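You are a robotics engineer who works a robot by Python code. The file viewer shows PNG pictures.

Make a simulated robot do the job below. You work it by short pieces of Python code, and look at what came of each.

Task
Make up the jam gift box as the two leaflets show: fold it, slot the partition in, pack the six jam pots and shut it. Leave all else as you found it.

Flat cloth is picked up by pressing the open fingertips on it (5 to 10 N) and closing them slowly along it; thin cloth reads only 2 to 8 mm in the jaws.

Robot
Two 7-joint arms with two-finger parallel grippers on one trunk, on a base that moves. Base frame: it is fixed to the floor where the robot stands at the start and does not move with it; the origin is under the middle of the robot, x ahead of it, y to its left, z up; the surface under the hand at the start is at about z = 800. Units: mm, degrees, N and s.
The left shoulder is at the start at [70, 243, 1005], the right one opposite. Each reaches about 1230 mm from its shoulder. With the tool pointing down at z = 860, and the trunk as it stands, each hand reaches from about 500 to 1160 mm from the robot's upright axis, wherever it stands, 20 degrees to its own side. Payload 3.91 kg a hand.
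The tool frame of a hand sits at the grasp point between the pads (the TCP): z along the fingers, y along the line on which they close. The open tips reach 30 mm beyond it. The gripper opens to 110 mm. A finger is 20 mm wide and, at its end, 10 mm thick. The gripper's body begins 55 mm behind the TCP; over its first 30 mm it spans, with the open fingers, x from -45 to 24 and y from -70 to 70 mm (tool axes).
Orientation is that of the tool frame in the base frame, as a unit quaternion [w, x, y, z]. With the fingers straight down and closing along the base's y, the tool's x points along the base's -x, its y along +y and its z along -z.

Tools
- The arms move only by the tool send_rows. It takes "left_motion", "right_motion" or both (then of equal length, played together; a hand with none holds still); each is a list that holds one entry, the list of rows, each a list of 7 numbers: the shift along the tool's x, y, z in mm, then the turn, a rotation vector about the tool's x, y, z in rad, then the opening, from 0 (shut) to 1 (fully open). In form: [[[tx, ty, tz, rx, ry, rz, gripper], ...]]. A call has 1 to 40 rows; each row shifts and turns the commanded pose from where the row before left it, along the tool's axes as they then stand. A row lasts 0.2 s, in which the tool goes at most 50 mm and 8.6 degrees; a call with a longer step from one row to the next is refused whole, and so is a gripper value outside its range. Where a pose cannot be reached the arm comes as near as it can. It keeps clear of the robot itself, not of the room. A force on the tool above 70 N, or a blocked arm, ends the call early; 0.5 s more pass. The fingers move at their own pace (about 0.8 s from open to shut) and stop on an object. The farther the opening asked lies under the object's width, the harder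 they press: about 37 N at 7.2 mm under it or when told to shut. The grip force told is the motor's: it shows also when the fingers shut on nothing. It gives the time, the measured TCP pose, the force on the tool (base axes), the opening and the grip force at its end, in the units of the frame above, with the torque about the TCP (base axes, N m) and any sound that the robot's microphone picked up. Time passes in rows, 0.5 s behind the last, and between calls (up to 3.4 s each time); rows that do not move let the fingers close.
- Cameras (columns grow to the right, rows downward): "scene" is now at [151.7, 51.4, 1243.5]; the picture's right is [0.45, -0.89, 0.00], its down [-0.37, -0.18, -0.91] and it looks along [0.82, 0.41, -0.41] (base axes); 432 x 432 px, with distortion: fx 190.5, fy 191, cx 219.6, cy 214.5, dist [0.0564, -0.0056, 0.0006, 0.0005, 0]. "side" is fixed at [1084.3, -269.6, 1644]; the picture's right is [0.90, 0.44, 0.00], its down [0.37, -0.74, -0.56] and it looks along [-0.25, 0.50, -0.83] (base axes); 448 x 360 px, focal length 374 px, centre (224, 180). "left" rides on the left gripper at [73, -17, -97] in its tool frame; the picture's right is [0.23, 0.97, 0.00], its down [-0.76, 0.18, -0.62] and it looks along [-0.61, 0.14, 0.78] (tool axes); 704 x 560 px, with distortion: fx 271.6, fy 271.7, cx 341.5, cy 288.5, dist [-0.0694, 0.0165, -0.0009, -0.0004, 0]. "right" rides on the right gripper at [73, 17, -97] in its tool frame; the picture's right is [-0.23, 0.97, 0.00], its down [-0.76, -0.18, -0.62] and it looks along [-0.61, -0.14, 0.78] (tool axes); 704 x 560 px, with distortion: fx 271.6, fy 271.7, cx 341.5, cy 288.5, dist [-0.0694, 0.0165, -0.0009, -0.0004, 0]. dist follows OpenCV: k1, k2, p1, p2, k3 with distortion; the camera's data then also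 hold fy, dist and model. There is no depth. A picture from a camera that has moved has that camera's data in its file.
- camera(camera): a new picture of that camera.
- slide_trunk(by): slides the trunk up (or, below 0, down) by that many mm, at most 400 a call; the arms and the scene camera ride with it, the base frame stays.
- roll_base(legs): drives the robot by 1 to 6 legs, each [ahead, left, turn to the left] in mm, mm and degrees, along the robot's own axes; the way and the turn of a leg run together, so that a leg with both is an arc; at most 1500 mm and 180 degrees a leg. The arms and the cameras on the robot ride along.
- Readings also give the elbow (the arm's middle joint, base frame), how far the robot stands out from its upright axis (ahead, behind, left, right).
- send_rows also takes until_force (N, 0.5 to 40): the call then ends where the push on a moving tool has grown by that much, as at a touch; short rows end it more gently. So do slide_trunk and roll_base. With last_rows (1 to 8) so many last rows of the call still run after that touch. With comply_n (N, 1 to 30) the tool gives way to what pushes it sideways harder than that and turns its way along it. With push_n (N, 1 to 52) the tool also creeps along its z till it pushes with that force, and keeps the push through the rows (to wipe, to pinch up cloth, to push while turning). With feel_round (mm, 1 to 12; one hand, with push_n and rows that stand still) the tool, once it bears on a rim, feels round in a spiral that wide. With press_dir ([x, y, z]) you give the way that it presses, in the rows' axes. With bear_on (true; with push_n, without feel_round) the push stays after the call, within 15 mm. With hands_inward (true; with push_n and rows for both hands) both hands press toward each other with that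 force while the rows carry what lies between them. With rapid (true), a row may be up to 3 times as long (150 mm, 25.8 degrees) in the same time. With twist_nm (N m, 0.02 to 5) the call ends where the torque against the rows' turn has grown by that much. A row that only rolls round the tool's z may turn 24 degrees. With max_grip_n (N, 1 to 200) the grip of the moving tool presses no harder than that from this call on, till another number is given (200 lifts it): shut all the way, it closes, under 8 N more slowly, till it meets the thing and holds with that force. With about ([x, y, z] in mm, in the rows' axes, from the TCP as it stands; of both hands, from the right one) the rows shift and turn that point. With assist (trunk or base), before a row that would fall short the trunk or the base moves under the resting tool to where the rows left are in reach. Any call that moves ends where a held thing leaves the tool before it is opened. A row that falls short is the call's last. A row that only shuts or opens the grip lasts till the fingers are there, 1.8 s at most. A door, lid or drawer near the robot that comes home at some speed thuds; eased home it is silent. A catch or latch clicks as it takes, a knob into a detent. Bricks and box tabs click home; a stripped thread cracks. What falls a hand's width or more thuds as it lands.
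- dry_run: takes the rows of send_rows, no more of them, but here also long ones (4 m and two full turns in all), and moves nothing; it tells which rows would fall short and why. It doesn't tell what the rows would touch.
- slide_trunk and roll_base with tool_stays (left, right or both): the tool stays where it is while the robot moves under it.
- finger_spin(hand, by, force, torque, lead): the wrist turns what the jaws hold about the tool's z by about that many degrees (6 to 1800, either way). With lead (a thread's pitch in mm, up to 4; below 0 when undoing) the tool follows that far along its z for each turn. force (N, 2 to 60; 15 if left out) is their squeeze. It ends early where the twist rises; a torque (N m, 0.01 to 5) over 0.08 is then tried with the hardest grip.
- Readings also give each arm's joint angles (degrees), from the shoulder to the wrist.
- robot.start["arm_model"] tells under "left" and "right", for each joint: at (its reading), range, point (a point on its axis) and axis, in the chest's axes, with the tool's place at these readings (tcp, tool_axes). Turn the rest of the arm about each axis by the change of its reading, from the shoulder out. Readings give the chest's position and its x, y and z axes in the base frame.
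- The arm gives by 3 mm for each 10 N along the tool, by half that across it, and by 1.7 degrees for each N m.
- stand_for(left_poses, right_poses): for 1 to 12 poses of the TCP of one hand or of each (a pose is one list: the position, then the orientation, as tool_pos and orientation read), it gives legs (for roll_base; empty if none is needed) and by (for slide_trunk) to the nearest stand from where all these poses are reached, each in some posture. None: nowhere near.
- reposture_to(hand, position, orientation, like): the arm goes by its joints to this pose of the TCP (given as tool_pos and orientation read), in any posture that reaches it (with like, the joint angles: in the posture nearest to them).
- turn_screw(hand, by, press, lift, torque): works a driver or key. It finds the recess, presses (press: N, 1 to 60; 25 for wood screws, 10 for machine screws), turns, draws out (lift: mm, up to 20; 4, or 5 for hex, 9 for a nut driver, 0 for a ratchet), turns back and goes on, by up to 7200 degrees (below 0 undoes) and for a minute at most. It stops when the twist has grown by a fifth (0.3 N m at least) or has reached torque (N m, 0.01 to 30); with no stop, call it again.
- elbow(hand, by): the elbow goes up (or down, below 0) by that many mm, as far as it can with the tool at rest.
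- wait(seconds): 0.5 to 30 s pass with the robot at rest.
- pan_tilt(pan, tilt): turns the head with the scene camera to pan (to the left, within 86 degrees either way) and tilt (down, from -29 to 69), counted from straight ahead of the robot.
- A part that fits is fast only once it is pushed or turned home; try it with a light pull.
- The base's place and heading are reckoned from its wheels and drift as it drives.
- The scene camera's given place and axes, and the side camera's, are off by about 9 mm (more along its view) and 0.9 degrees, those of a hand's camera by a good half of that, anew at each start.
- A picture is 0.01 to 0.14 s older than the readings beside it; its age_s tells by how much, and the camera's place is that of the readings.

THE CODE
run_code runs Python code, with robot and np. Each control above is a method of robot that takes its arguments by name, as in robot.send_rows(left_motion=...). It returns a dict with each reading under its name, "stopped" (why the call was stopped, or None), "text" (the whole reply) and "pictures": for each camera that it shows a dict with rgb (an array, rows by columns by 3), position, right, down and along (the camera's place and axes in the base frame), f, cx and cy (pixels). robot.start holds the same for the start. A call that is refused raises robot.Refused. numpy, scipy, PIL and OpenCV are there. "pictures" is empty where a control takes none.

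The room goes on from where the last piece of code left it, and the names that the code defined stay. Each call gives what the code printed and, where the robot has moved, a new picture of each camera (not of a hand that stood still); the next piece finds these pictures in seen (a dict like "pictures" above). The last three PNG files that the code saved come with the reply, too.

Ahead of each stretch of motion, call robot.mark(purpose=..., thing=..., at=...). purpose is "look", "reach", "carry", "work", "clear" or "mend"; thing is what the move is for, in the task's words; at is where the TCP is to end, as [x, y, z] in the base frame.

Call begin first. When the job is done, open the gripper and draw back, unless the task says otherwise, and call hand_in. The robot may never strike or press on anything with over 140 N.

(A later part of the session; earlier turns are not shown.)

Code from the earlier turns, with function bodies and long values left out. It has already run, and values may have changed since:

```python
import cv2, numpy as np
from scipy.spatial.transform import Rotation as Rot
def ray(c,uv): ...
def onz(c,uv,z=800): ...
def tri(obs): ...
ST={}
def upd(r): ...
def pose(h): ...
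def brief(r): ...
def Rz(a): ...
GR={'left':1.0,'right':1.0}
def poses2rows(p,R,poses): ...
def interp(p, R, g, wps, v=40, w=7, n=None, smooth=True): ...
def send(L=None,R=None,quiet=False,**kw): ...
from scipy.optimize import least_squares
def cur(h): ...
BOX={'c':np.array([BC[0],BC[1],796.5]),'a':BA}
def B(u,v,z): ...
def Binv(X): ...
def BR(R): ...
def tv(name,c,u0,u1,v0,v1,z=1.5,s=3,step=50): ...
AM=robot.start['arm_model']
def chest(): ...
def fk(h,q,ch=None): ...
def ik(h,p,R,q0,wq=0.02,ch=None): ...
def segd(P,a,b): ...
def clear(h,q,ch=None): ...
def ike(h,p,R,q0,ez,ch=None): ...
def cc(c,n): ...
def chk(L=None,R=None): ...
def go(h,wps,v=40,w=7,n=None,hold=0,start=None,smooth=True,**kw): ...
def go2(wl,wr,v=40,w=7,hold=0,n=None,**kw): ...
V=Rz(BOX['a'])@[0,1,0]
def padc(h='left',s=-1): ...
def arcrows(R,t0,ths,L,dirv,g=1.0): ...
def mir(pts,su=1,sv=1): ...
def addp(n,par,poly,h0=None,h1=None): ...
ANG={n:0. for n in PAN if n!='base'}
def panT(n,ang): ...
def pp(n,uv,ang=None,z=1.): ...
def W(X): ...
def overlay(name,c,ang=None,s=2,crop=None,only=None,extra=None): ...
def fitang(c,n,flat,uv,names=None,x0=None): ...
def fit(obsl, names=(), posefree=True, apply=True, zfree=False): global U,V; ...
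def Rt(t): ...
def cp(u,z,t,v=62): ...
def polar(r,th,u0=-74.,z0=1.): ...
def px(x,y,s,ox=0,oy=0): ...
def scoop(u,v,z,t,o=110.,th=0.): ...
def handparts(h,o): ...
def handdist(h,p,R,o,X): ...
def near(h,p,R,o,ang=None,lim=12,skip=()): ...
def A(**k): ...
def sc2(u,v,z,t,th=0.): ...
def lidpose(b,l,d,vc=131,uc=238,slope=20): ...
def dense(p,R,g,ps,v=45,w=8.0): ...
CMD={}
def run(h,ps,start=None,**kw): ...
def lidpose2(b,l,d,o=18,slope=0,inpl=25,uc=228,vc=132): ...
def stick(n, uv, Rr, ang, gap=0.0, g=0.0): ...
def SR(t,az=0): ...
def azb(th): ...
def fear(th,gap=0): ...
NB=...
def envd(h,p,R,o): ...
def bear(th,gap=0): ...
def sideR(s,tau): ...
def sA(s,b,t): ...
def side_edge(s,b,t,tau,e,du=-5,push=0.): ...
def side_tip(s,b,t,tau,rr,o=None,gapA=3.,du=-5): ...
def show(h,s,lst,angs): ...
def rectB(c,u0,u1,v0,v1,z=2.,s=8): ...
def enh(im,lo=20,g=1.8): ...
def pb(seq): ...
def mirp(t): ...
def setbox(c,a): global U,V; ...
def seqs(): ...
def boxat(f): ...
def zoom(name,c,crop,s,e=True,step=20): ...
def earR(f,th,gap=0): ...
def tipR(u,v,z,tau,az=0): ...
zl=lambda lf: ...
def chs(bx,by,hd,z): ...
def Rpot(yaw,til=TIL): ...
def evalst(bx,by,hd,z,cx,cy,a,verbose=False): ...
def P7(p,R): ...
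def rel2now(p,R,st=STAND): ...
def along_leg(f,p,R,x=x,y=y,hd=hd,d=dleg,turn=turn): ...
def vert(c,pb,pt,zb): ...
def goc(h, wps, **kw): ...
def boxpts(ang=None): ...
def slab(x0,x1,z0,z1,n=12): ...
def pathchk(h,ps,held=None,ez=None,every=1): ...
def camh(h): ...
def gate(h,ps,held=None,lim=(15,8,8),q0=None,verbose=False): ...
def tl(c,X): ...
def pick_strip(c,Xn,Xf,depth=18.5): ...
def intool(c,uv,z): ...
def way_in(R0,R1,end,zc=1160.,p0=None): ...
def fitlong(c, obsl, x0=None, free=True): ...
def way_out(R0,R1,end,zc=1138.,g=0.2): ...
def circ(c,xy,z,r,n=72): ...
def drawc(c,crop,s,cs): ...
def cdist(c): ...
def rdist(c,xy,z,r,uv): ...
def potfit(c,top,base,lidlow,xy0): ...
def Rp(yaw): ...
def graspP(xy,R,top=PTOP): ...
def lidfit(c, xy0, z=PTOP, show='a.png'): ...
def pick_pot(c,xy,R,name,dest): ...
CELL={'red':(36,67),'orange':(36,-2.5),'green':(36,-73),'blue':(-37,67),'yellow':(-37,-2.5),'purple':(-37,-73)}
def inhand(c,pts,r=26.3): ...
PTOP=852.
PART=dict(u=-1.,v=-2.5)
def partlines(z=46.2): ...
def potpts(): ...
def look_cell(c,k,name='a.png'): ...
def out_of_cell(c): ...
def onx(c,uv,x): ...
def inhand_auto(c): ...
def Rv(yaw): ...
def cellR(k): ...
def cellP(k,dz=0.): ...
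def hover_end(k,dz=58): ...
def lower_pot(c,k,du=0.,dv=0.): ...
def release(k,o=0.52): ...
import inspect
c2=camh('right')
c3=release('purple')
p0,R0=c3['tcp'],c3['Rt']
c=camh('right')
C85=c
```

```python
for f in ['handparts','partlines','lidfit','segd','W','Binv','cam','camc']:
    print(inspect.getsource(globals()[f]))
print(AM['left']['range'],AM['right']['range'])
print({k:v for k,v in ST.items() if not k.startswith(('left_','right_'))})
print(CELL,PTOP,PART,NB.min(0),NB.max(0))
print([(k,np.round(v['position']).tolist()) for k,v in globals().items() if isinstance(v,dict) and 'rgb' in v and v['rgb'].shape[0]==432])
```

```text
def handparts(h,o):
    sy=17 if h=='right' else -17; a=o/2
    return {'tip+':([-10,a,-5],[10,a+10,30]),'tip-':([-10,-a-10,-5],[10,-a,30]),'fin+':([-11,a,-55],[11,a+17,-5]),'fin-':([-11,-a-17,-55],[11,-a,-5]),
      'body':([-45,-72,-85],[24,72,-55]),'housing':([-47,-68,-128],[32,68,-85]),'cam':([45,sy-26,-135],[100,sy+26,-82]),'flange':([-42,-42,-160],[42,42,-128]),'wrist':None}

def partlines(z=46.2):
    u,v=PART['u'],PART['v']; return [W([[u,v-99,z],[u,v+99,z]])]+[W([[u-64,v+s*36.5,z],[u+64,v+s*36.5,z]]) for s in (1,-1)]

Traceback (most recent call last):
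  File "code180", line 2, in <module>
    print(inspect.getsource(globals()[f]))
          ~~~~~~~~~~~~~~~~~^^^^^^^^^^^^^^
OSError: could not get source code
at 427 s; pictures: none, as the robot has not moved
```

```python
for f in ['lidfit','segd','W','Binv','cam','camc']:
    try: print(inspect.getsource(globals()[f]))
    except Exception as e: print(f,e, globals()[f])
print(AM['left']['range'],AM['right']['range'])
print({k:v for k,v in ST.items() if not k.startswith(('left_','right_'))})
print(CELL,PTOP,PART,NB.min(0),NB.max(0))
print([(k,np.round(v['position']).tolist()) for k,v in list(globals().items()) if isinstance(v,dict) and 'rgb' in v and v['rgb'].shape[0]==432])
```

```text
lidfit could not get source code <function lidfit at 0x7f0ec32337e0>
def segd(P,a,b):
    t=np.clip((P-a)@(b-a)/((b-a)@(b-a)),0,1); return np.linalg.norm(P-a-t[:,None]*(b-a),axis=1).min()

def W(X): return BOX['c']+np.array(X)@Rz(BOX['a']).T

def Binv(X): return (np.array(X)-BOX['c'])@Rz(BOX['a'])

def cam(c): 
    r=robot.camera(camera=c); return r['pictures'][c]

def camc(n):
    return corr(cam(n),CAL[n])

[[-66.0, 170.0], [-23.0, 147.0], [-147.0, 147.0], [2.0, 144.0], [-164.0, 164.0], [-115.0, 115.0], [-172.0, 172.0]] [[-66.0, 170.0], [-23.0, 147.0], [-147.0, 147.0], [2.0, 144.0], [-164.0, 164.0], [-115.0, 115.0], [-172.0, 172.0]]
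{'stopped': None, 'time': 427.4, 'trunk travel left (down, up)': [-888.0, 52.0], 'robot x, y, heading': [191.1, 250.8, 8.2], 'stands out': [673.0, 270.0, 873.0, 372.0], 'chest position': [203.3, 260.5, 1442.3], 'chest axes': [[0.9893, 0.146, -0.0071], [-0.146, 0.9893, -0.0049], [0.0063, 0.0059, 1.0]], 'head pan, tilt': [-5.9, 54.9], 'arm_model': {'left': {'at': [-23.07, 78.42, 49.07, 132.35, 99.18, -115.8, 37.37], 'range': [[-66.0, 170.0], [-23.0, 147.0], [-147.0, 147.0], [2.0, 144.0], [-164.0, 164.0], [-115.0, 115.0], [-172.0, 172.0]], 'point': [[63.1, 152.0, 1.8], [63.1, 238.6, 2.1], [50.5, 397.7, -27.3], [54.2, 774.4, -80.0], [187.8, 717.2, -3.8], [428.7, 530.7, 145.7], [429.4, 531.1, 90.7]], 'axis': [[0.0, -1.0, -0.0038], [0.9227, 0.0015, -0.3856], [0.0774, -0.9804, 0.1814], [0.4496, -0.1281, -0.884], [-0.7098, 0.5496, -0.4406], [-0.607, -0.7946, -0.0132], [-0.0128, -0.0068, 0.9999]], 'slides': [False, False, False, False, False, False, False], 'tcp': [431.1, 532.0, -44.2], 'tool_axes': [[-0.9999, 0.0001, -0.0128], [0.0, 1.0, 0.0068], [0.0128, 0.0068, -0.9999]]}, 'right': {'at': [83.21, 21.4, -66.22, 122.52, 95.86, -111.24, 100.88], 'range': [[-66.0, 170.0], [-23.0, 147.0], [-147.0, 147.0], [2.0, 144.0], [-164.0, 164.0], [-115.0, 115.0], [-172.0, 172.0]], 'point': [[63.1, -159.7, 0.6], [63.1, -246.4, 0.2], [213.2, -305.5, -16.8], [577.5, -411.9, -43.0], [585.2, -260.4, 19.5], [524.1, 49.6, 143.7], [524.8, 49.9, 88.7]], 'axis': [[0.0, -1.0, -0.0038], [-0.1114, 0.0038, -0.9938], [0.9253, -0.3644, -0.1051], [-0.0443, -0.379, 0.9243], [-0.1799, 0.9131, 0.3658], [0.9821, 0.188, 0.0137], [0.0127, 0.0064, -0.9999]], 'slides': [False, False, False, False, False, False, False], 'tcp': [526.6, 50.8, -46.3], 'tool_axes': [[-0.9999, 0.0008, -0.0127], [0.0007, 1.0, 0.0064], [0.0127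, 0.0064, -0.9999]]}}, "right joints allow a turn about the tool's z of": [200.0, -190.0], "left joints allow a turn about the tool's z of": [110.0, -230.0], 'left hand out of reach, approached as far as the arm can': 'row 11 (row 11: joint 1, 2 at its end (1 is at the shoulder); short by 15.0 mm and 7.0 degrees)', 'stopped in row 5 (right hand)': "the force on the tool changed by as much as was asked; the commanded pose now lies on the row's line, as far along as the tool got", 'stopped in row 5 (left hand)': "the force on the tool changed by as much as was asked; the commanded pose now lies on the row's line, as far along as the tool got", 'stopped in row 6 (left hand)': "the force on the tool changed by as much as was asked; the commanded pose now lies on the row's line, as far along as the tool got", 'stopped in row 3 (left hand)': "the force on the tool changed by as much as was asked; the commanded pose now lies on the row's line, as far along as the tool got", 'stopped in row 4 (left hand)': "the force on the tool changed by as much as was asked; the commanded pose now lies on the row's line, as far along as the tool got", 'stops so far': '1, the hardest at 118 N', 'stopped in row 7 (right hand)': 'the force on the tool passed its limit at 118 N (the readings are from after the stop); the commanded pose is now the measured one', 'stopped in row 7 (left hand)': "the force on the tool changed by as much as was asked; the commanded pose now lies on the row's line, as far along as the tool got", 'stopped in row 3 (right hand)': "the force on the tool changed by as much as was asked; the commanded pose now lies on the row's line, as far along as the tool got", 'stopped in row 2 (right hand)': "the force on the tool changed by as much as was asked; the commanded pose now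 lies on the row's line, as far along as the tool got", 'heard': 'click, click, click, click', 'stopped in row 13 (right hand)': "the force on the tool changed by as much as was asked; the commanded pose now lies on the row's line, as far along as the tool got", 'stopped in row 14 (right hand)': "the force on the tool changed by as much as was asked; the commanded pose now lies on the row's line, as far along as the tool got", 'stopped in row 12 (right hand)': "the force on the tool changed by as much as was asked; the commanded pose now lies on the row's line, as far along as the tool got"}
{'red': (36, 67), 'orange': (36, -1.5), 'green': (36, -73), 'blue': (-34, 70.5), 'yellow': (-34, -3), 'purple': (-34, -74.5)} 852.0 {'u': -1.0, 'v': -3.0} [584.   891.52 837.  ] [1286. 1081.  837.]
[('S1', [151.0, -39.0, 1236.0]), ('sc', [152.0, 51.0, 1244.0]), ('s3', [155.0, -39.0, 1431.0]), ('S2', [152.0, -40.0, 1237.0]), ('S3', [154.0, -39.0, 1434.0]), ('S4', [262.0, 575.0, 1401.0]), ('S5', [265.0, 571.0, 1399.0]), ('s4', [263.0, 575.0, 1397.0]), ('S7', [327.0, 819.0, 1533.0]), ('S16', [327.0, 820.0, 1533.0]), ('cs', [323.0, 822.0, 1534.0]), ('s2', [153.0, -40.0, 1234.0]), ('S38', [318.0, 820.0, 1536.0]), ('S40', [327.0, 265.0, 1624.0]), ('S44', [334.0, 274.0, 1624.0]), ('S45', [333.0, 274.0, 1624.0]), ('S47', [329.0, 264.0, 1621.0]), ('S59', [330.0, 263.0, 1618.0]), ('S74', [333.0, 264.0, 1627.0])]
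at 427 s; pictures: none, as the robot has not moved
```

```python
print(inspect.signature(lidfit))
c=C85
def pz(px,z): return np.round(Binv(onz(c,px,801+z)),1)
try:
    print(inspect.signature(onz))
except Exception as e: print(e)
P=lambda X,Y:(100+X/3-0.5+1/6,100+Y/3-0.5+1/6)
for n,(X,Y),z in [('green L',(360,440),54),('green top',(440,368),54),('green R',(560,460),54),('green bot',(480,541),54),('purple L',(618,360),54),('purple R',(837,355),54),('purple top',(725,258),54),('purple bot',(730,464),54),
   ('wall inner top back',(220,360),70),('wall inner top front',(866,200),70),('wall outer back',(191,330),70),('wall outer front',(884,150),70),('front wall top R',(910,168),69),('front wall top mid',(932,410),69),('long end',(574,281),46),('short front',(870,450),46),('short back',(435,541),46),('short2 front',(892,642),46),('hinge',(205,385),72),('hinge2',(400,665),72)]:
    print(n,pz(P(X,Y),z))
```

```text
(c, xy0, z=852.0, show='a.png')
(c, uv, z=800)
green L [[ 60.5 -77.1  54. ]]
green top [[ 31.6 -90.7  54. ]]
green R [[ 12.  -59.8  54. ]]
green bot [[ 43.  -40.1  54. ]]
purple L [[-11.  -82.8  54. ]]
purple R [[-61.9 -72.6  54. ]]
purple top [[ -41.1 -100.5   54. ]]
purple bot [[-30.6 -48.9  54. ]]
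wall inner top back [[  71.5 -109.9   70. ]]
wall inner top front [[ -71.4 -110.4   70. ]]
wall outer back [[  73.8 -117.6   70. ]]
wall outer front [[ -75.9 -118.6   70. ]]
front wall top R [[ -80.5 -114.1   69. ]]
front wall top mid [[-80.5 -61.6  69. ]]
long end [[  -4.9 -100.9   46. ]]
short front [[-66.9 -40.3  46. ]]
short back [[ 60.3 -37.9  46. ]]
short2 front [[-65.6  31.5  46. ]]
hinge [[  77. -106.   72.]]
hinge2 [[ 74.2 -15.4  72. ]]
at 427 s; pictures: none, as the robot has not moved
```

```python
BOX['c']=BOX['c']-1.3*V
AL=22.
def pinch(n,tipuv,ang,al=AL,g=0.,back=0.,off=0.):
    # pinch on panel n; fingertips at flat point tipuv; tool z = -u turned inward by al (left side: al>0, right side: al<0 with x outward)
    sg=1 if al>=0 else -1; a=np.radians(al); z=np.array([-np.cos(a),-np.sin(a),0]); x=sg*np.array([-np.sin(a),np.cos(a),0]); y=np.cross(z,x)
    Rf=np.c_[x,y,z]; Rp_,t=panT(n,ang); p=np.r_[tipuv,1.+off]-z*(30+back)
    return (W(Rp_@p+t),BR(Rp_@Rf),g)
DT=np.array([145+99.6,104+39.8])
def dpin(h,psi,lam,g=0.,back=0.,bk=None,off=0.):
    a=A(dustL=psi,dustR=psi,lid=lam,**({} if bk is None else {'back':bk}))
    return pinch('dustL',DT,a,AL,g,back,off) if h=='left' else pinch('dustR',DT*[1,-1],a,-AL,g,back,off)
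def tpin(phi,g=0.,back=0.,v=30.,off=0.): return pinch('tuck',(326,v),A(tuck=phi),AL,g,back,off)
for h in('left','right'):
    for psi,lam in((0,2),(92,15),(90,58)):
        p,R,g=dpin(h,psi,lam); print(h,psi,lam,np.round(Binv(p)),np.round(Rz(-BOX['a'])@R,2).T.tolist(),near(h,p,R,2,A(dustL=psi,dustR=psi,lid=lam,tuck=56),lim=15,skip=('dustL','dustR')))
def chof(x,y,hd,z): return (np.array([x,y,z])+Rz(hd)@[12,0,0],Rz(hd))
def margin(h,q): rg=np.array(AM[h]['range']); return np.minimum(q-rg[:,0],rg[:,1]-q)
def ikm(h,p,R,q0,ch):
    rg=np.array(AM[h]['range']); mid=rg.mean(1); hw=(rg[:,1]-rg[:,0])/2; q0=np.array(q0,float)
    def f(q):
        a,b,_=fk(h,q,ch); return np.r_[a-p,np.degrees(Rot.from_matrix(b.T@R).as_rotvec())*3,(q-q0)*0.01,((q-mid)/hw)**3*1.0]
    s=least_squares(f,np.clip(q0,rg[:,0]+1,rg[:,1]-1),bounds=(rg[:,0],rg[:,1])); return s.x,np.linalg.norm(s.fun[:6])
seqL=[tpin(f) for f in(0,50,100,58)]+[dpin('left',a,b) for a,b in((8,2),(50,5),(92,15),(92,35),(90,60))]
seqR=[dpin('right',a,b) for a,b in((0,2),(50,5),(92,15),(92,35),(90,60))]
for dist in(650,750,850):
  for z in(1200,1320,1440):
    s=B(-dist,0,0); ch=chof(s[0],s[1],BOX['a'],z); out=[]
    for h,seq in(('left',seqL),('right',seqR)):
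        q=ST[h+'_joint angles']; mm=[]
        for p,R,g in seq: q,e=ikm(h,p,R,q,ch); mm.append('%d(%d)%s'%(margin(h,q).min(),margin(h,q).argmin()+1,'!' if e>2 else ''))
        out.append(' '.join(mm))
    print(dist,z,np.round(s[:2]),out)
```

```text
left 0 2 [ 81. 155. 199.] [[-0.01, 0.93, -0.37], [1.0, 0.0, -0.02], [-0.02, -0.37, -0.93]] []
left 92 15 [  2. 102. 186.] [[-0.83, -0.03, -0.56], [-0.03, 1.0, -0.01], [0.55, 0.01, -0.83]] [('tuck', 'fin+', 13.2), ('tuck', 'fin-', 6.8), ('tuck', 'body', 3.8)]
left 90 58 [-55. 104. 104.] [[-0.23, 0.0, -0.97], [0.0, 1.0, 0.0], [0.97, -0.0, -0.23]] [('tuck', 'fin+', 14.5), ('tuck', 'fin-', 7.9), ('tuck', 'body', 4.8)]
right 0 2 [  81. -155.  199.] [[-0.01, -0.93, -0.37], [-1.0, -0.0, 0.02], [-0.02, 0.37, -0.93]] []
right 92 15 [   2. -102.  186.] [[-0.83, 0.03, -0.56], [0.03, 1.0, 0.01], [0.55, -0.01, -0.83]] [('tuck', 'fin+', 6.8), ('tuck', 'fin-', 13.2), ('tuck', 'body', 3.8)]
right 90 58 [ -55. -104.  104.] [[-0.23, -0.0, -0.97], [-0.0, 1.0, -0.0], [0.97, 0.0, -0.23]] [('tuck', 'fin+', 7.9), ('tuck', 'fin-', 14.5), ('tuck', 'body', 4.8)]
650 1200 [ 65. 469.] ['36(4) 12(4) 11(4) 9(4) 31(4) 19(4) 12(4) 4(4) 6(4)', '34(4) 19(4) 12(4) 5(4) 6(4)']
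650 1320 [ 65. 469.] ['36(4) 14(4) 19(4) 13(4) 34(4) 22(4) 15(4) 11(4) 16(4)', '36(4) 22(4) 16(4) 11(4) 16(4)']
650 1440 [ 65. 469.] ['39(4) 20(4) 30(4) 20(4) 39(4) 27(4) 22(4) 20(4) 28(4)', '41(4) 27(4) 22(4) 20(4) 28(4)']
750 1200 [-34. 451.] ['40(6) 24(4) 23(4) 22(4) 34(6) 33(4) 24(4) 16(4) 16(4)', '37(6) 33(4) 24(4) 16(4) 16(4)']
750 1320 [-34. 451.] ['46(6) 26(4) 30(4) 25(4) 39(6) 35(4) 27(4) 21(4) 25(4)', '43(6) 35(4) 28(4) 22(4) 25(4)']
750 1440 [-34. 451.] ['51(6) 32(4) 40(4) 31(4) 45(6) 40(4) 33(6) 30(4) 36(4)', '49(6) 40(4) 34(4) 30(4) 36(4)']
850 1200 [-132.  432.] ['37(6) 38(4) 35(4) 35(4) 30(6) 38(6) 31(6) 28(4) 27(4)', '34(6) 42(6) 33(6) 28(4) 27(4)']
850 1320 [-132.  432.] ['43(6) 40(4) 42(4) 38(4) 36(6) 42(6) 34(6) 33(4) 35(4)', '39(6) 46(6) 35(6) 33(4) 35(4)']
850 1440 [-132.  432.] ['48(6) 45(4) 52(4) 44(4) 43(6) 48(6) 39(6) 41(4) 47(4)', '45(6) 50(6) 40(6) 42(4) 47(4)']
at 427 s; pictures: none, as the robot has not moved
```

```python
x,y,hd=ST['robot x, y, heading']; tgt=B(-720,0,0)[:2]; turn=BOX['a']-hd
d=(Rz(-(hd+turn/2))@np.r_[tgt-[x,y],0])[:2]; print(tgt,d,turn)
ch=chof(tgt[0],tgt[1],BOX['a'],1440)
for h in('left','right'):
    q,e=ik(h,*pose(h),ST[h+'_joint angles'],ch=ch); print(h,np.round(q),round(e,2),clear(h,q,ch))
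robot.mark(purpose='reach',thing='lid flaps of the gift box',at=np.round(pose('right')[0]).tolist())
r=upd(robot.roll_base(legs=[[float(d[0]),float(d[1]),float(turn)]],tool_stays='both')); brief(r); print(ST['robot x, y, heading'],ST['chest position'])
CL=camh('left'); CR=camh('right'); overlay('a.png',CR,s=2,extra=partlines(),crop=(0,0,704,400)); overlay('b.png',CL,s=2)
```

```text
[ -4.31 456.07] [-159.33  234.38] 2.3671339452202105
left [  78.   58. -104.  113.   87.  -53.  -38.] 0.01 {'upper': 903, 'fore': 611, 'hand': 524}
right [  76.   33. -108.  102.   72.  -69.  -16.] 0.01 {'upper': 207, 'fore': 112, 'hand': 192}
t=434.0 stopped=None
 left p=[594.4, 808.4, 1011.9] z=[0.069, -0.343, -0.937] y=[0.982, 0.191, 0.003] F=[0.7, -0.2, 0.5] M=[0.02, 0.0, 0.03] open=27.0 gf=0.0 J=[78.7, 58.3, -104.4, 114.3, 85.9, -53.3, -35.9] el=[237.7, 1198.2, 1366.1]
 right p=[679.8, 507.4, 933.7] z=[0.005, -0.004, -1.0] y=[-0.983, -0.183, -0.004] F=[-0.4, 0.3, 0.0] M=[0.05, -0.02, -0.01] open=57.8 gf=0.0 J=[77.2, 33.9, -108.6, 104.4, 71.2, -68.2, -13.8] el=[603.7, 49.8, 1329.8]
 # stops so far: 1, the hardest at 118 N
[-7.2, 456.2, 10.5] [6.1, 461.9, 1441.4]
at 434 s; pictures: scene, right, left, side, a.png, b.png
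```

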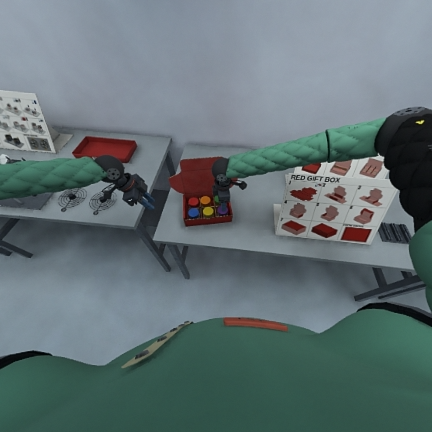

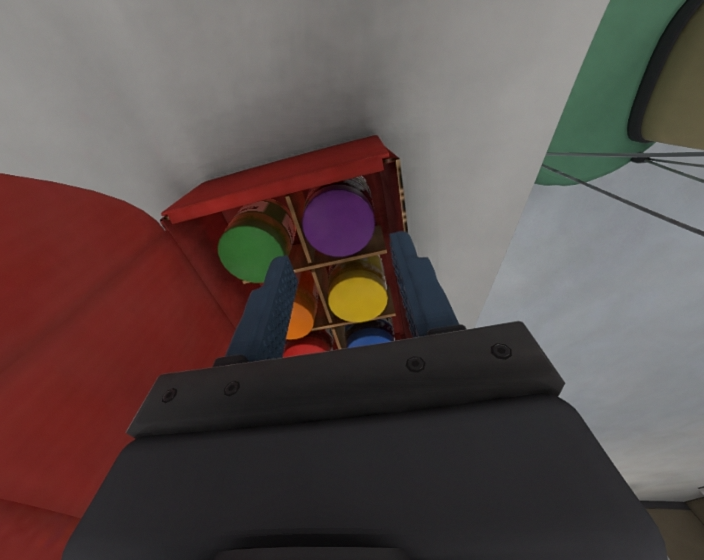

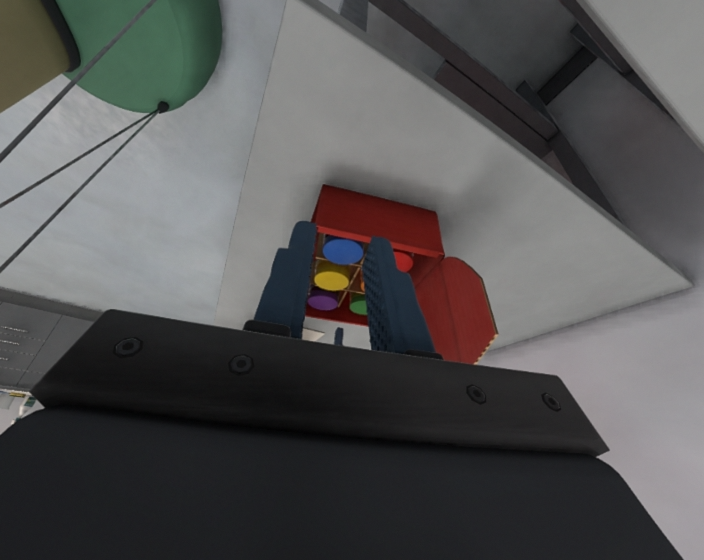

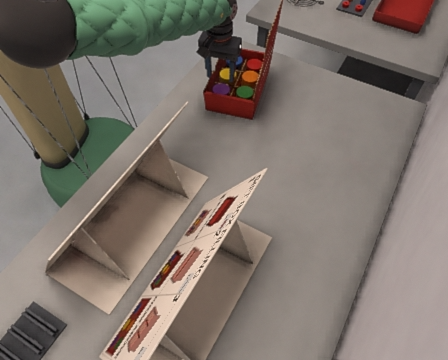

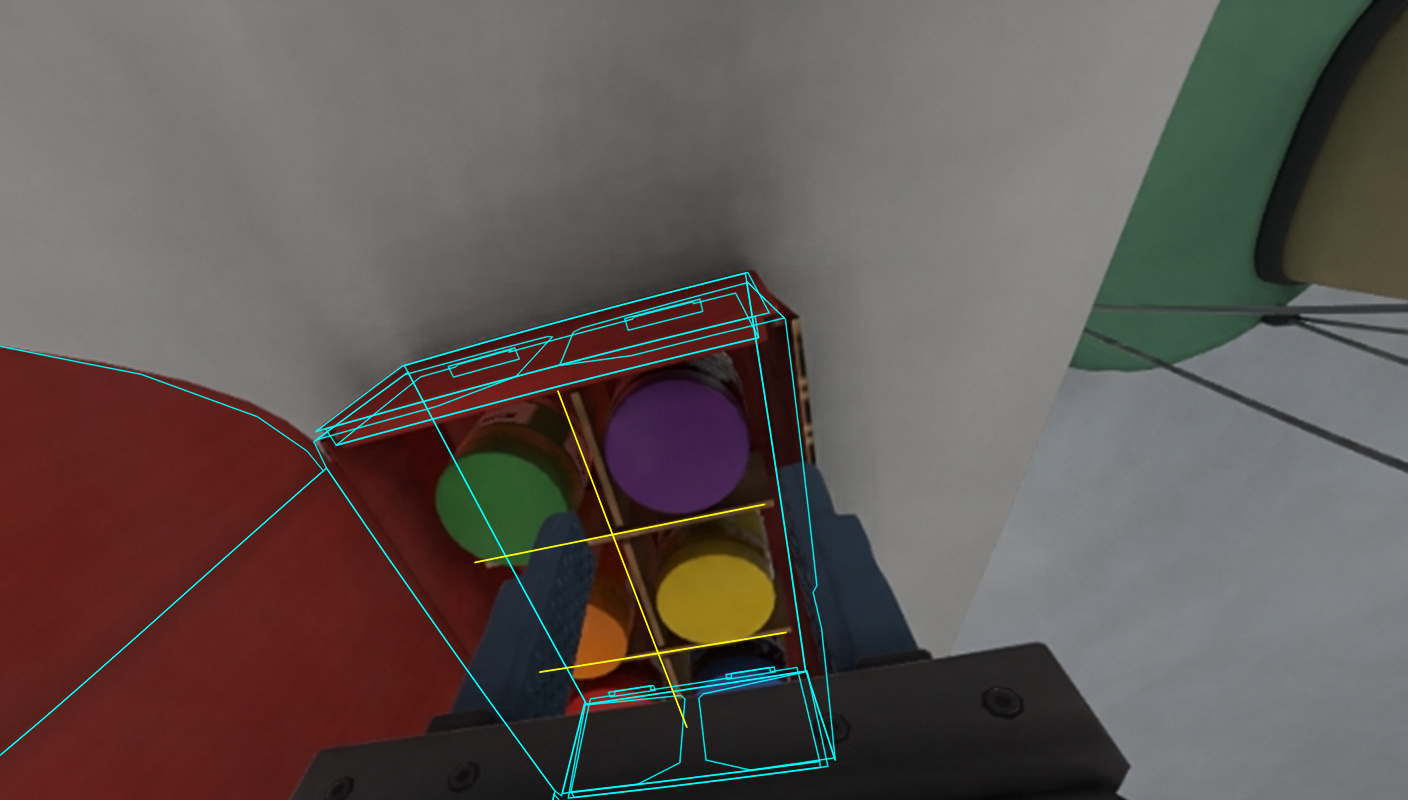

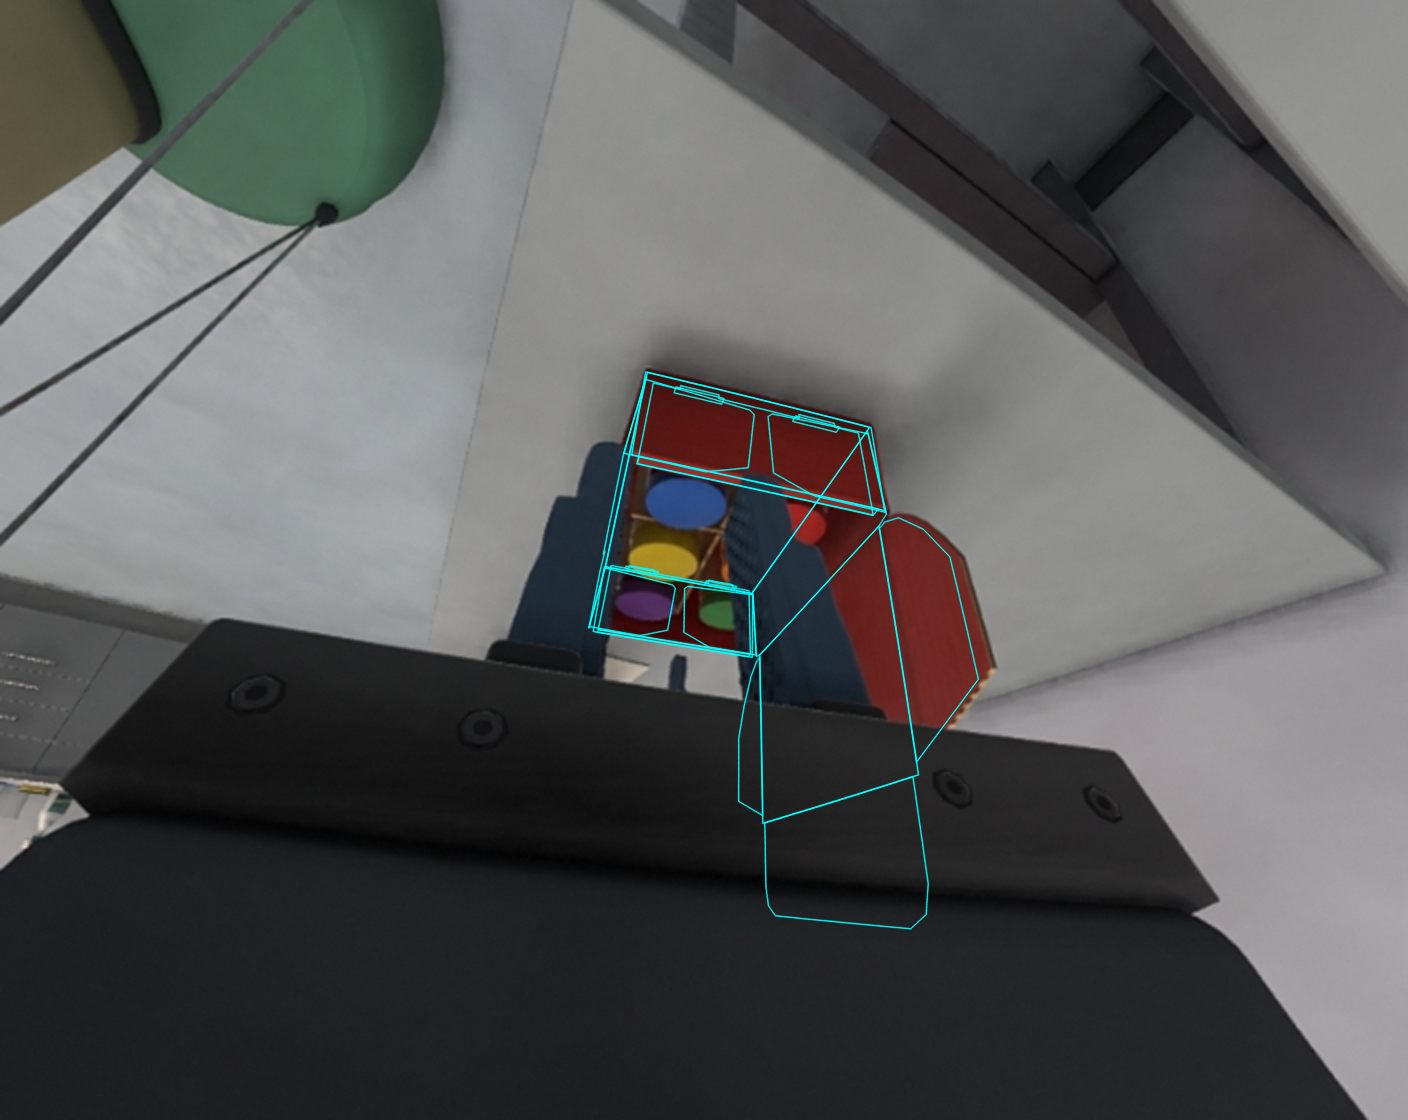

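```python
AL=25.; DT=np.array([145+101.5,104+39.5]); ANG['dustL']=3.
def dpin(h,psi,lam,g=0.,back=0.,bk=None,off=0.):
    a=A(dustL=psi,dustR=psi,lid=lam,**({} if bk is None else {'back':bk}))
    return pinch('dustL',DT,a,AL,g,back,off) if h=='left' else pinch('dustR',DT*[1,-1],a,-AL,g,back,off)
def tpin(phi,g=0.,back=0.,v=30.,off=0.): return pinch('tuck',(326,v),A(tuck=phi),AL,g,back,off)
def both(wl,wr,sl,sr,v=42,w=8,hold=0,check=True,**kw):
    n=max(len(interp(*sl,GR['left'],wl,v=v,w=w)),len(interp(*sr,GR['right'],wr,v=v,w=w)))
    pl=interp(*sl,GR['left'],wl,v=v,w=w,n=n); pr=interp(*sr,GR['right'],wr,v=v,w=w,n=n)
    return pl+[pl[-1]]*hold,pr+[pr[-1]]*hold
def play(pl,pr,sl,sr,**kw):
    L=poses2rows(*sl[:2],pl); R_=poses2rows(*sr[:2],pr); chk(L=L,R=R_); r=send(L=L,R=R_,**kw)
    CMD['left']=pl[-1][:2] if not r['stopped'] else pose('left'); CMD['right']=pr[-1][:2] if not r['stopped'] else pose('right'); return r
sl=(CL['tcp'],CL['Rt']); sr=(CR['tcp'],CR['Rt'])
hl=tpin(0,0.3,55); hr=dpin('right',0,2,0.3,55)
wl=[(B(-25,190,315),hl[1],0.3),(B(50,110,342),hl[1],0.3),hl]
wr=[(B(-32,-105,200),None,0.45),(B(10,-160,258),hr[1],0.3),hr]
pl,pr=both(wl,wr,sl,sr); m1=gate('left',pl); m2=gate('right',pr); print(Binv(hl[0]),Binv(hr[0]))
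if min(m1['handB'],m2['handB'])>12 and m2['arm']>20:
    robot.mark(purpose='reach',thing='tuck flap and right dust flap of the lid',at=np.round(hl[0]).tolist())
    r=play(pl,pr,sl,sr); CL=camh('left'); CR=camh('right'); overlay('a.png',CR,s=2,crop=(0,0,704,400)); overlay('b.png',CL,s=2,crop=(0,0,704,400))
```

```text
9 {'heldL': 999, 'heldB': 999, 'handL': 404, 'handB': 22, 'arm': 507} [ 84.  38. -97.  96. 100. -60. -37.]
9 {'heldL': 999, 'heldB': 999, 'handL': 63, 'handB': 28, 'arm': 122} [ 77.  46. -95.  94.  99. -59. -47.]
[ 83.4   65.92 329.86] [  82.04 -179.42  250.38]
t=436.9 stopped=None
 left p=[774.0, 664.8, 1129.5] z=[0.058, -0.416, -0.907] y=[0.983, 0.182, -0.02] F=[-0.8, -0.2, 0.8] M=[0.02, -0.02, -0.02] open=33.3 gf=0.0 J=[84.8, 38.1, -96.9, 97.2, 99.3, -59.8, -35.2] el=[400.9, 1091.8, 1395.9]
 right p=[818.2, 427.5, 1052.4] z=[-0.1, 0.414, -0.905] y=[-0.983, -0.184, 0.024] F=[0.5, -1.0, 0.8] M=[0.03, 0.04, 0.01] open=33.5 gf=0.1 J=[77.7, 46.8, -95.1, 95.4, 99.1, -58.9, -47.0] el=[554.1, -57.8, 1354.6]
 # left joints allow a turn about the tool's z of: [130.0, -240.0]
 # right joints allow a turn about the tool's z of: [240.0, -120.0]
 # stops so far: 1, the hardest at 118 N
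at 437 s; pictures: scene, right, left, side, a.png, b.png
```

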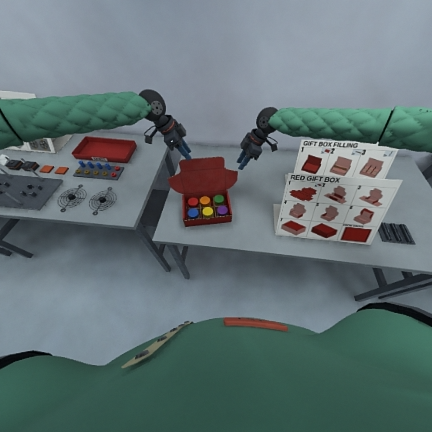

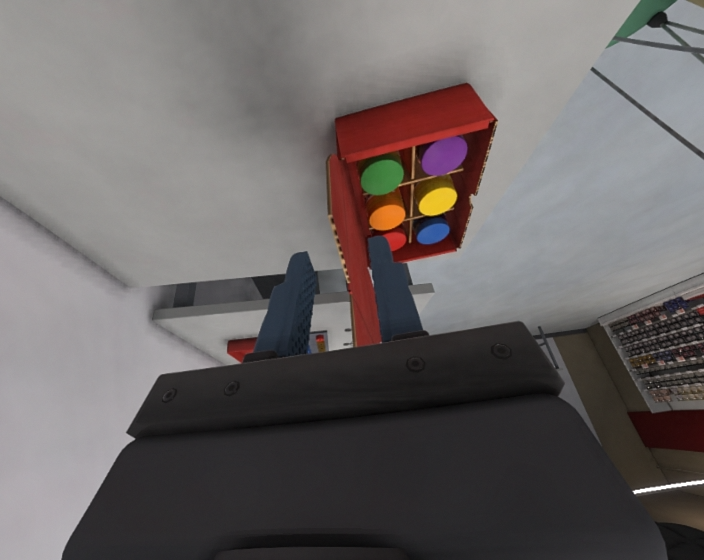

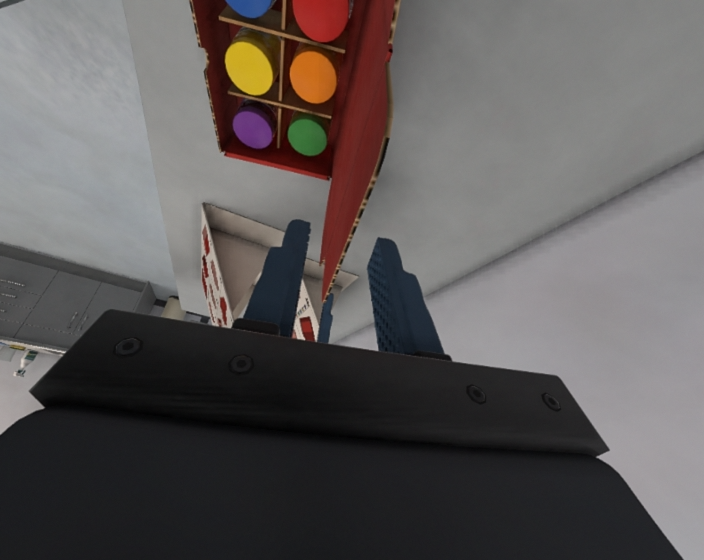

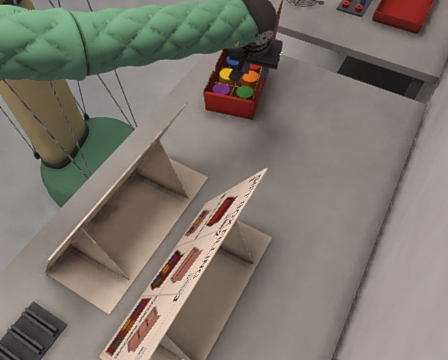

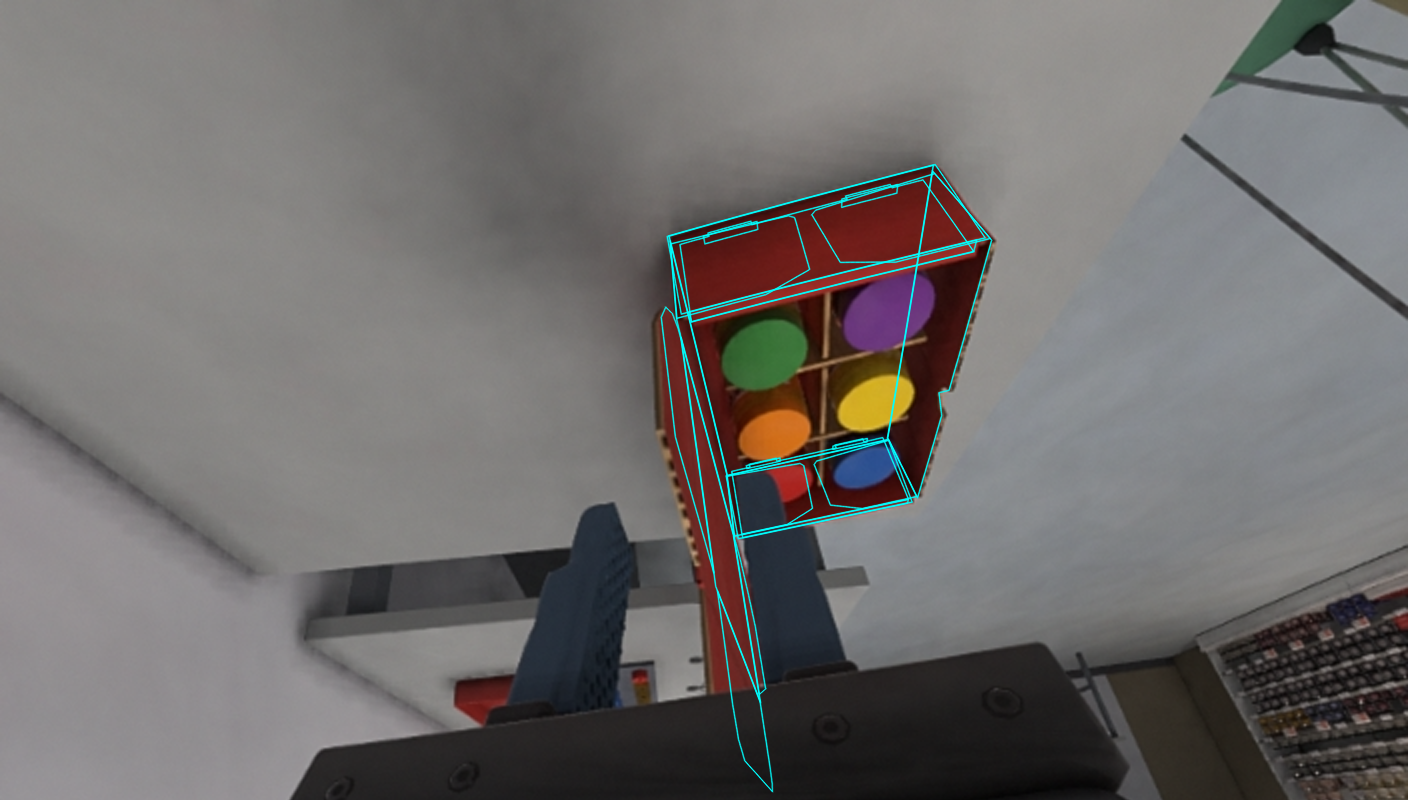

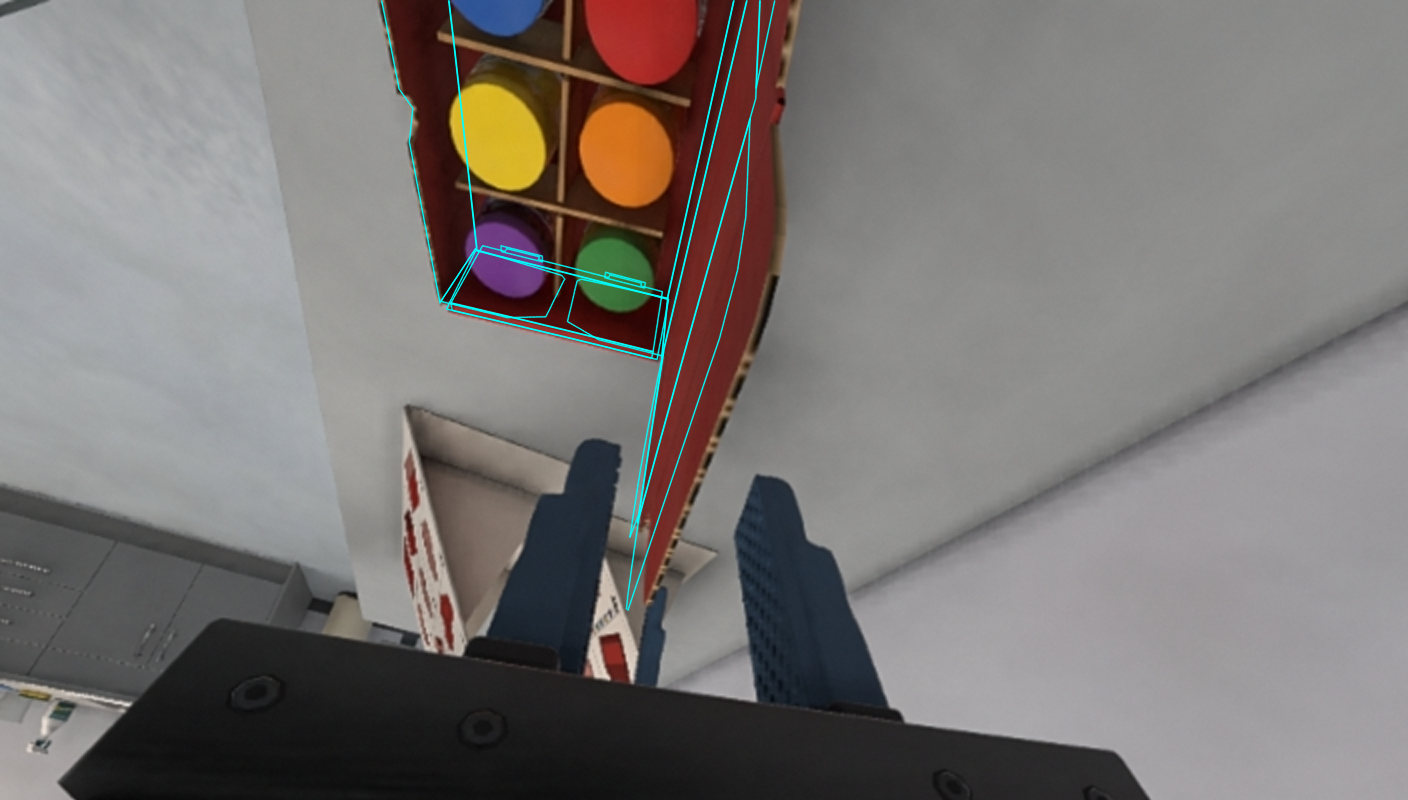

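```python
zoom('a.png',CR,(300,70,520,320),4); zoom('b.png',CL,(190,0,420,320),4)
```

```text
at 437 s; pictures: a.png, b.png
```

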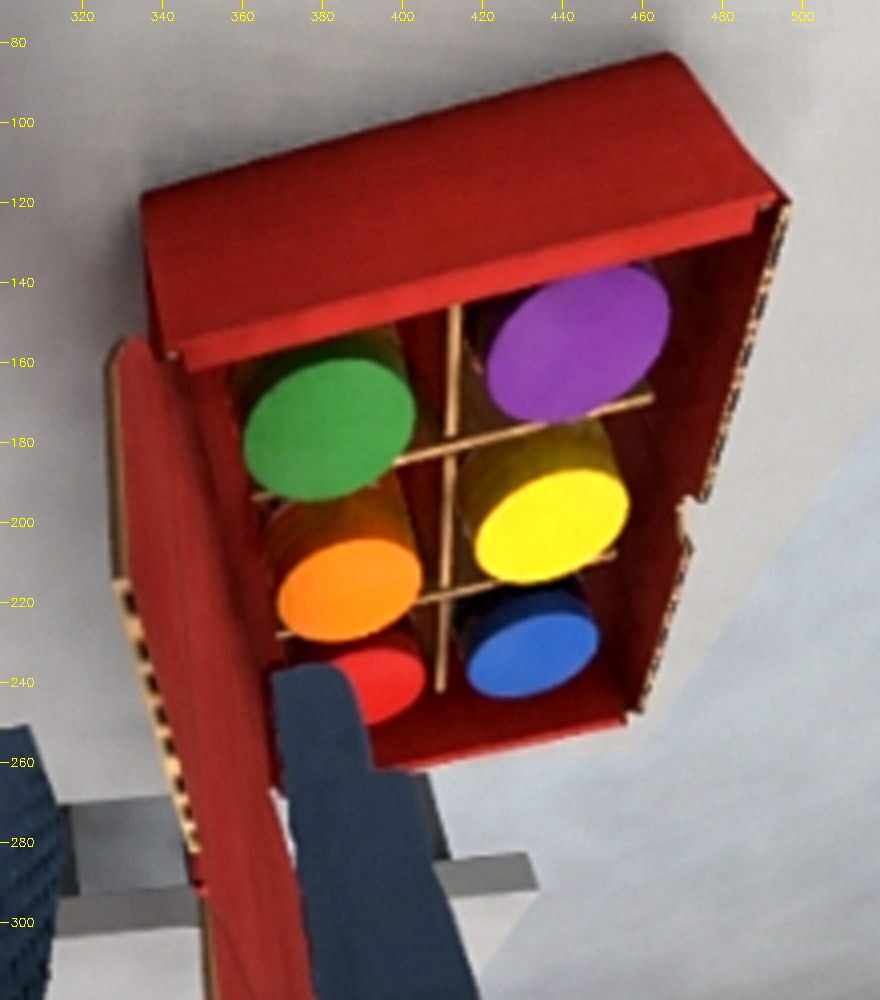

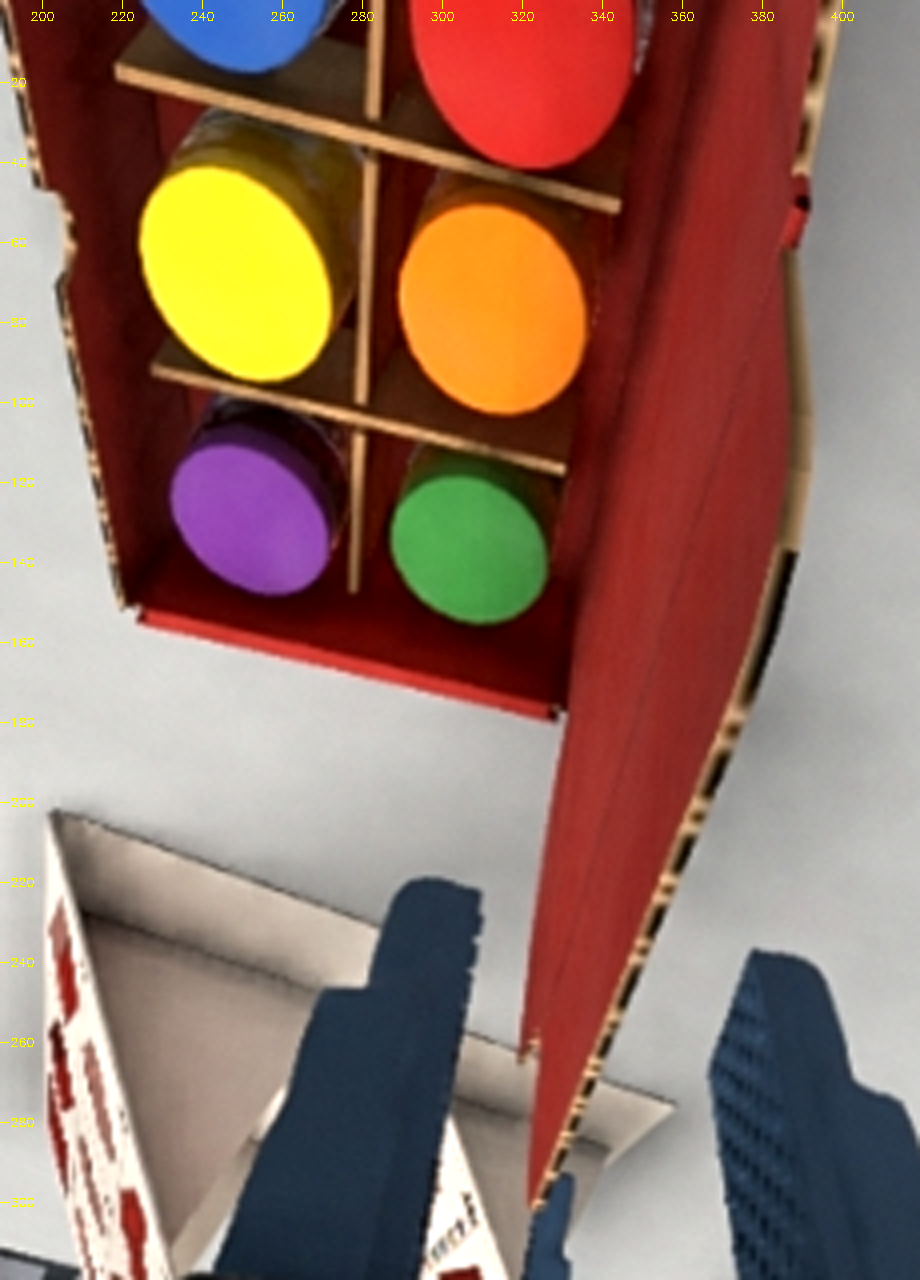

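```python
def Z(c,crop,s,lst): return [(c,n,uv,np.array([crop[0]+(X+.5)/s-.5,crop[1]+(Y+.5)/s-.5])) for n,uv,(X,Y) in lst]
oR=Z(CR,(300,70),4,[('front',(-142,-113),(786,205)),('front',(-142,-12),(703,498)),('front',(-142,12),(689,543)),('front',(-142,113),(641,712)),('outR',(75,-116),(142,197)),('outR',(-75,-116),(672,53)),('outR',(75,-185),(163,350)),('outR',(-75,-185),(775,196)),('topR',(71,-191),(187,368)),('topR',(-71,-191),(752,230)),('dustR',(265,-165),(122,582)),('dustR',(207,-165),(113,360)),('dustR',(284,-104),(195,850)),('lid',(290,-104),(200,882))])
oL=Z(CL,(190,0),4,[('front',(-142,12),(37,187)),('front',(-142,-12),(60,285)),('front',(-142,-113),(122,607)),('topR',(-71,-191),(142,610)),('topR',(71,-191),(553,706)),('dustL',(284,104),(800,178)),('lid',(290,104),(801,207)),('tuck',(290,99.5),(792,245)),('tuck',(336,99.5),(799,420)),('tuck',(354,82),(788,551)),('tuck',(354,-82),(537,1208)),('dustR',(265,-165),(521,1060))])
fit(oR,['front','lid','dustR'],apply=False); fit(oR,['front','lid','dustR'],apply=False,zfree=True)
fit(oL,['front','lid','tuck'],apply=False); fit(oL,['front','lid','tuck'],apply=False,zfree=True)
fit(oL+oR,['front','lid','tuck','dustR'],apply=False); fit(oL+oR,['front','lid','tuck','dustR'],apply=False,zfree=True)
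```

```text
shift [-0.73  0.34 -0.16 -0.  ] {'front': 84.5, 'lid': -0.8, 'dustR': 0.3} res [1.6 0.6 2.1 1.2 1.6 0.7 1.  0.5 1.2 1.4 4.4 0.7 5.2 3.9]
shift [-2.78  3.56 -0.07 -4.65] {'front': 83.9, 'lid': -1.3, 'dustR': -0.4} res [1.2 0.6 0.9 0.9 0.8 0.6 2.3 2.  1.9 2.1 2.7 0.9 2.1 0.6]
shift [-0.62  0.24  0.74 -0.  ] {'front': 85.9, 'lid': -1.2, 'tuck': 1.4} res [ 1.6  0.5  0.5  0.8  1.7  0.5  2.4  1.9  4.8 33.6  3.9  4.1]
shift [-1.75 -3.09  0.97 -6.48] {'front': 84.8, 'lid': -2.3, 'tuck': 2.8} res [ 1.3  0.3  1.3  2.3  3.5  0.5  1.7  1.5  2.7 29.   2.6  2.3]
shift [-1.46  0.29  0.37 -0.  ] {'front': 86.0, 'lid': -1.2, 'tuck': 0.6, 'dustR': 1.3} res [ 2.6  1.1  0.8  1.4  2.6  0.5  1.7  1.5  6.  34.3  3.9  4.1  1.4  1.
  2.2  1.   1.3  1.1  0.6  0.7  0.6  2.   5.5  0.4  5.8  4.7]
shift [-1.4   0.37  0.22 -1.69] {'front': 85.7, 'lid': -1.1, 'tuck': 0.5, 'dustR': 0.9} res [ 3.7  1.8  1.7  2.3  3.1  0.7  2.6  2.3  4.6 32.2  2.3  3.2  2.3  1.1
  1.6  1.1  1.9  1.7  1.2  1.5  1.8  2.9  3.3  1.3  3.8  2.7]
at 437 s; pictures: none, as the robot has not moved
```

```python
fit([o for o in oL if o[2]!=(336,99.5)]+oR,['front','lid','tuck','dustR'],apply=True)
def onv(c,px,v):
    o=Binv(c['position']); d=Rz(-BOX['a'])@np.ravel(ray(c,px)); return o+d*(v-o[1])/d[1]
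for c,n,uv,px in oL[3:]+oR[6:]:
    X=pp(n,uv)[0]; print('L' if c is CL else 'R',n,uv,'model',np.round(X,1),'seen',np.round(onv(c,px,X[1]),1),'cam',np.round(Binv(c['position'])))
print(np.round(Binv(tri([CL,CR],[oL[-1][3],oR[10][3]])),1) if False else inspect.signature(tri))
```

```text
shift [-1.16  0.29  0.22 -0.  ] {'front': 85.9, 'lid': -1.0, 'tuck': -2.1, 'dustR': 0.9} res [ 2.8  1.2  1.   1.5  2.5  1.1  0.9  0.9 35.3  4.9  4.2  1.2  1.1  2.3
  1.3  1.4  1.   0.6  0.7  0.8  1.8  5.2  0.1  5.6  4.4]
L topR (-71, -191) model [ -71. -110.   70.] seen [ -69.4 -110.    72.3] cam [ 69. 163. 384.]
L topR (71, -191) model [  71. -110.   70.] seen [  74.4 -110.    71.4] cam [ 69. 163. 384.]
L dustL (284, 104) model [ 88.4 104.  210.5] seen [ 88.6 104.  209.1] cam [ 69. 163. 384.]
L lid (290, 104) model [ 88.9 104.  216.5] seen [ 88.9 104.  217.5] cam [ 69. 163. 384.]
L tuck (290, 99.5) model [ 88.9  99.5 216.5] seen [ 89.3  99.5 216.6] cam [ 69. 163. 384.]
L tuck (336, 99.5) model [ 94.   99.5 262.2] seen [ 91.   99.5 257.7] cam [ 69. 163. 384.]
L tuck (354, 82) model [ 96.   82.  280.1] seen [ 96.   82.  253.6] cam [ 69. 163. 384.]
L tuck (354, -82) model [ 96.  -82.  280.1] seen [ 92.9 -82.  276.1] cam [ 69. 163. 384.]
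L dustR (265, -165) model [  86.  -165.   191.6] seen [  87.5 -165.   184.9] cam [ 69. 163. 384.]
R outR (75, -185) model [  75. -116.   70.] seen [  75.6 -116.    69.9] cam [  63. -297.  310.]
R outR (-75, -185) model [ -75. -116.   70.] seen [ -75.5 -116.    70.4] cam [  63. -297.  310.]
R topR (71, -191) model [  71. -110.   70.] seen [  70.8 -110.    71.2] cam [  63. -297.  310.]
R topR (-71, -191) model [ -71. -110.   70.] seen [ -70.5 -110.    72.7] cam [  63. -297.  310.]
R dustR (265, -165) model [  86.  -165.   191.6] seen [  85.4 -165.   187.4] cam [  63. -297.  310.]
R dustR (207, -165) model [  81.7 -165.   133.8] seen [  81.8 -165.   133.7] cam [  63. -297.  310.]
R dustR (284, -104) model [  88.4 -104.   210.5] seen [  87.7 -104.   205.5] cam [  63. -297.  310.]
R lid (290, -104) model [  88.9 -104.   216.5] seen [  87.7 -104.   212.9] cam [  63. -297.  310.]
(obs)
at 437 s; pictures: none, as the robot has not moved
```

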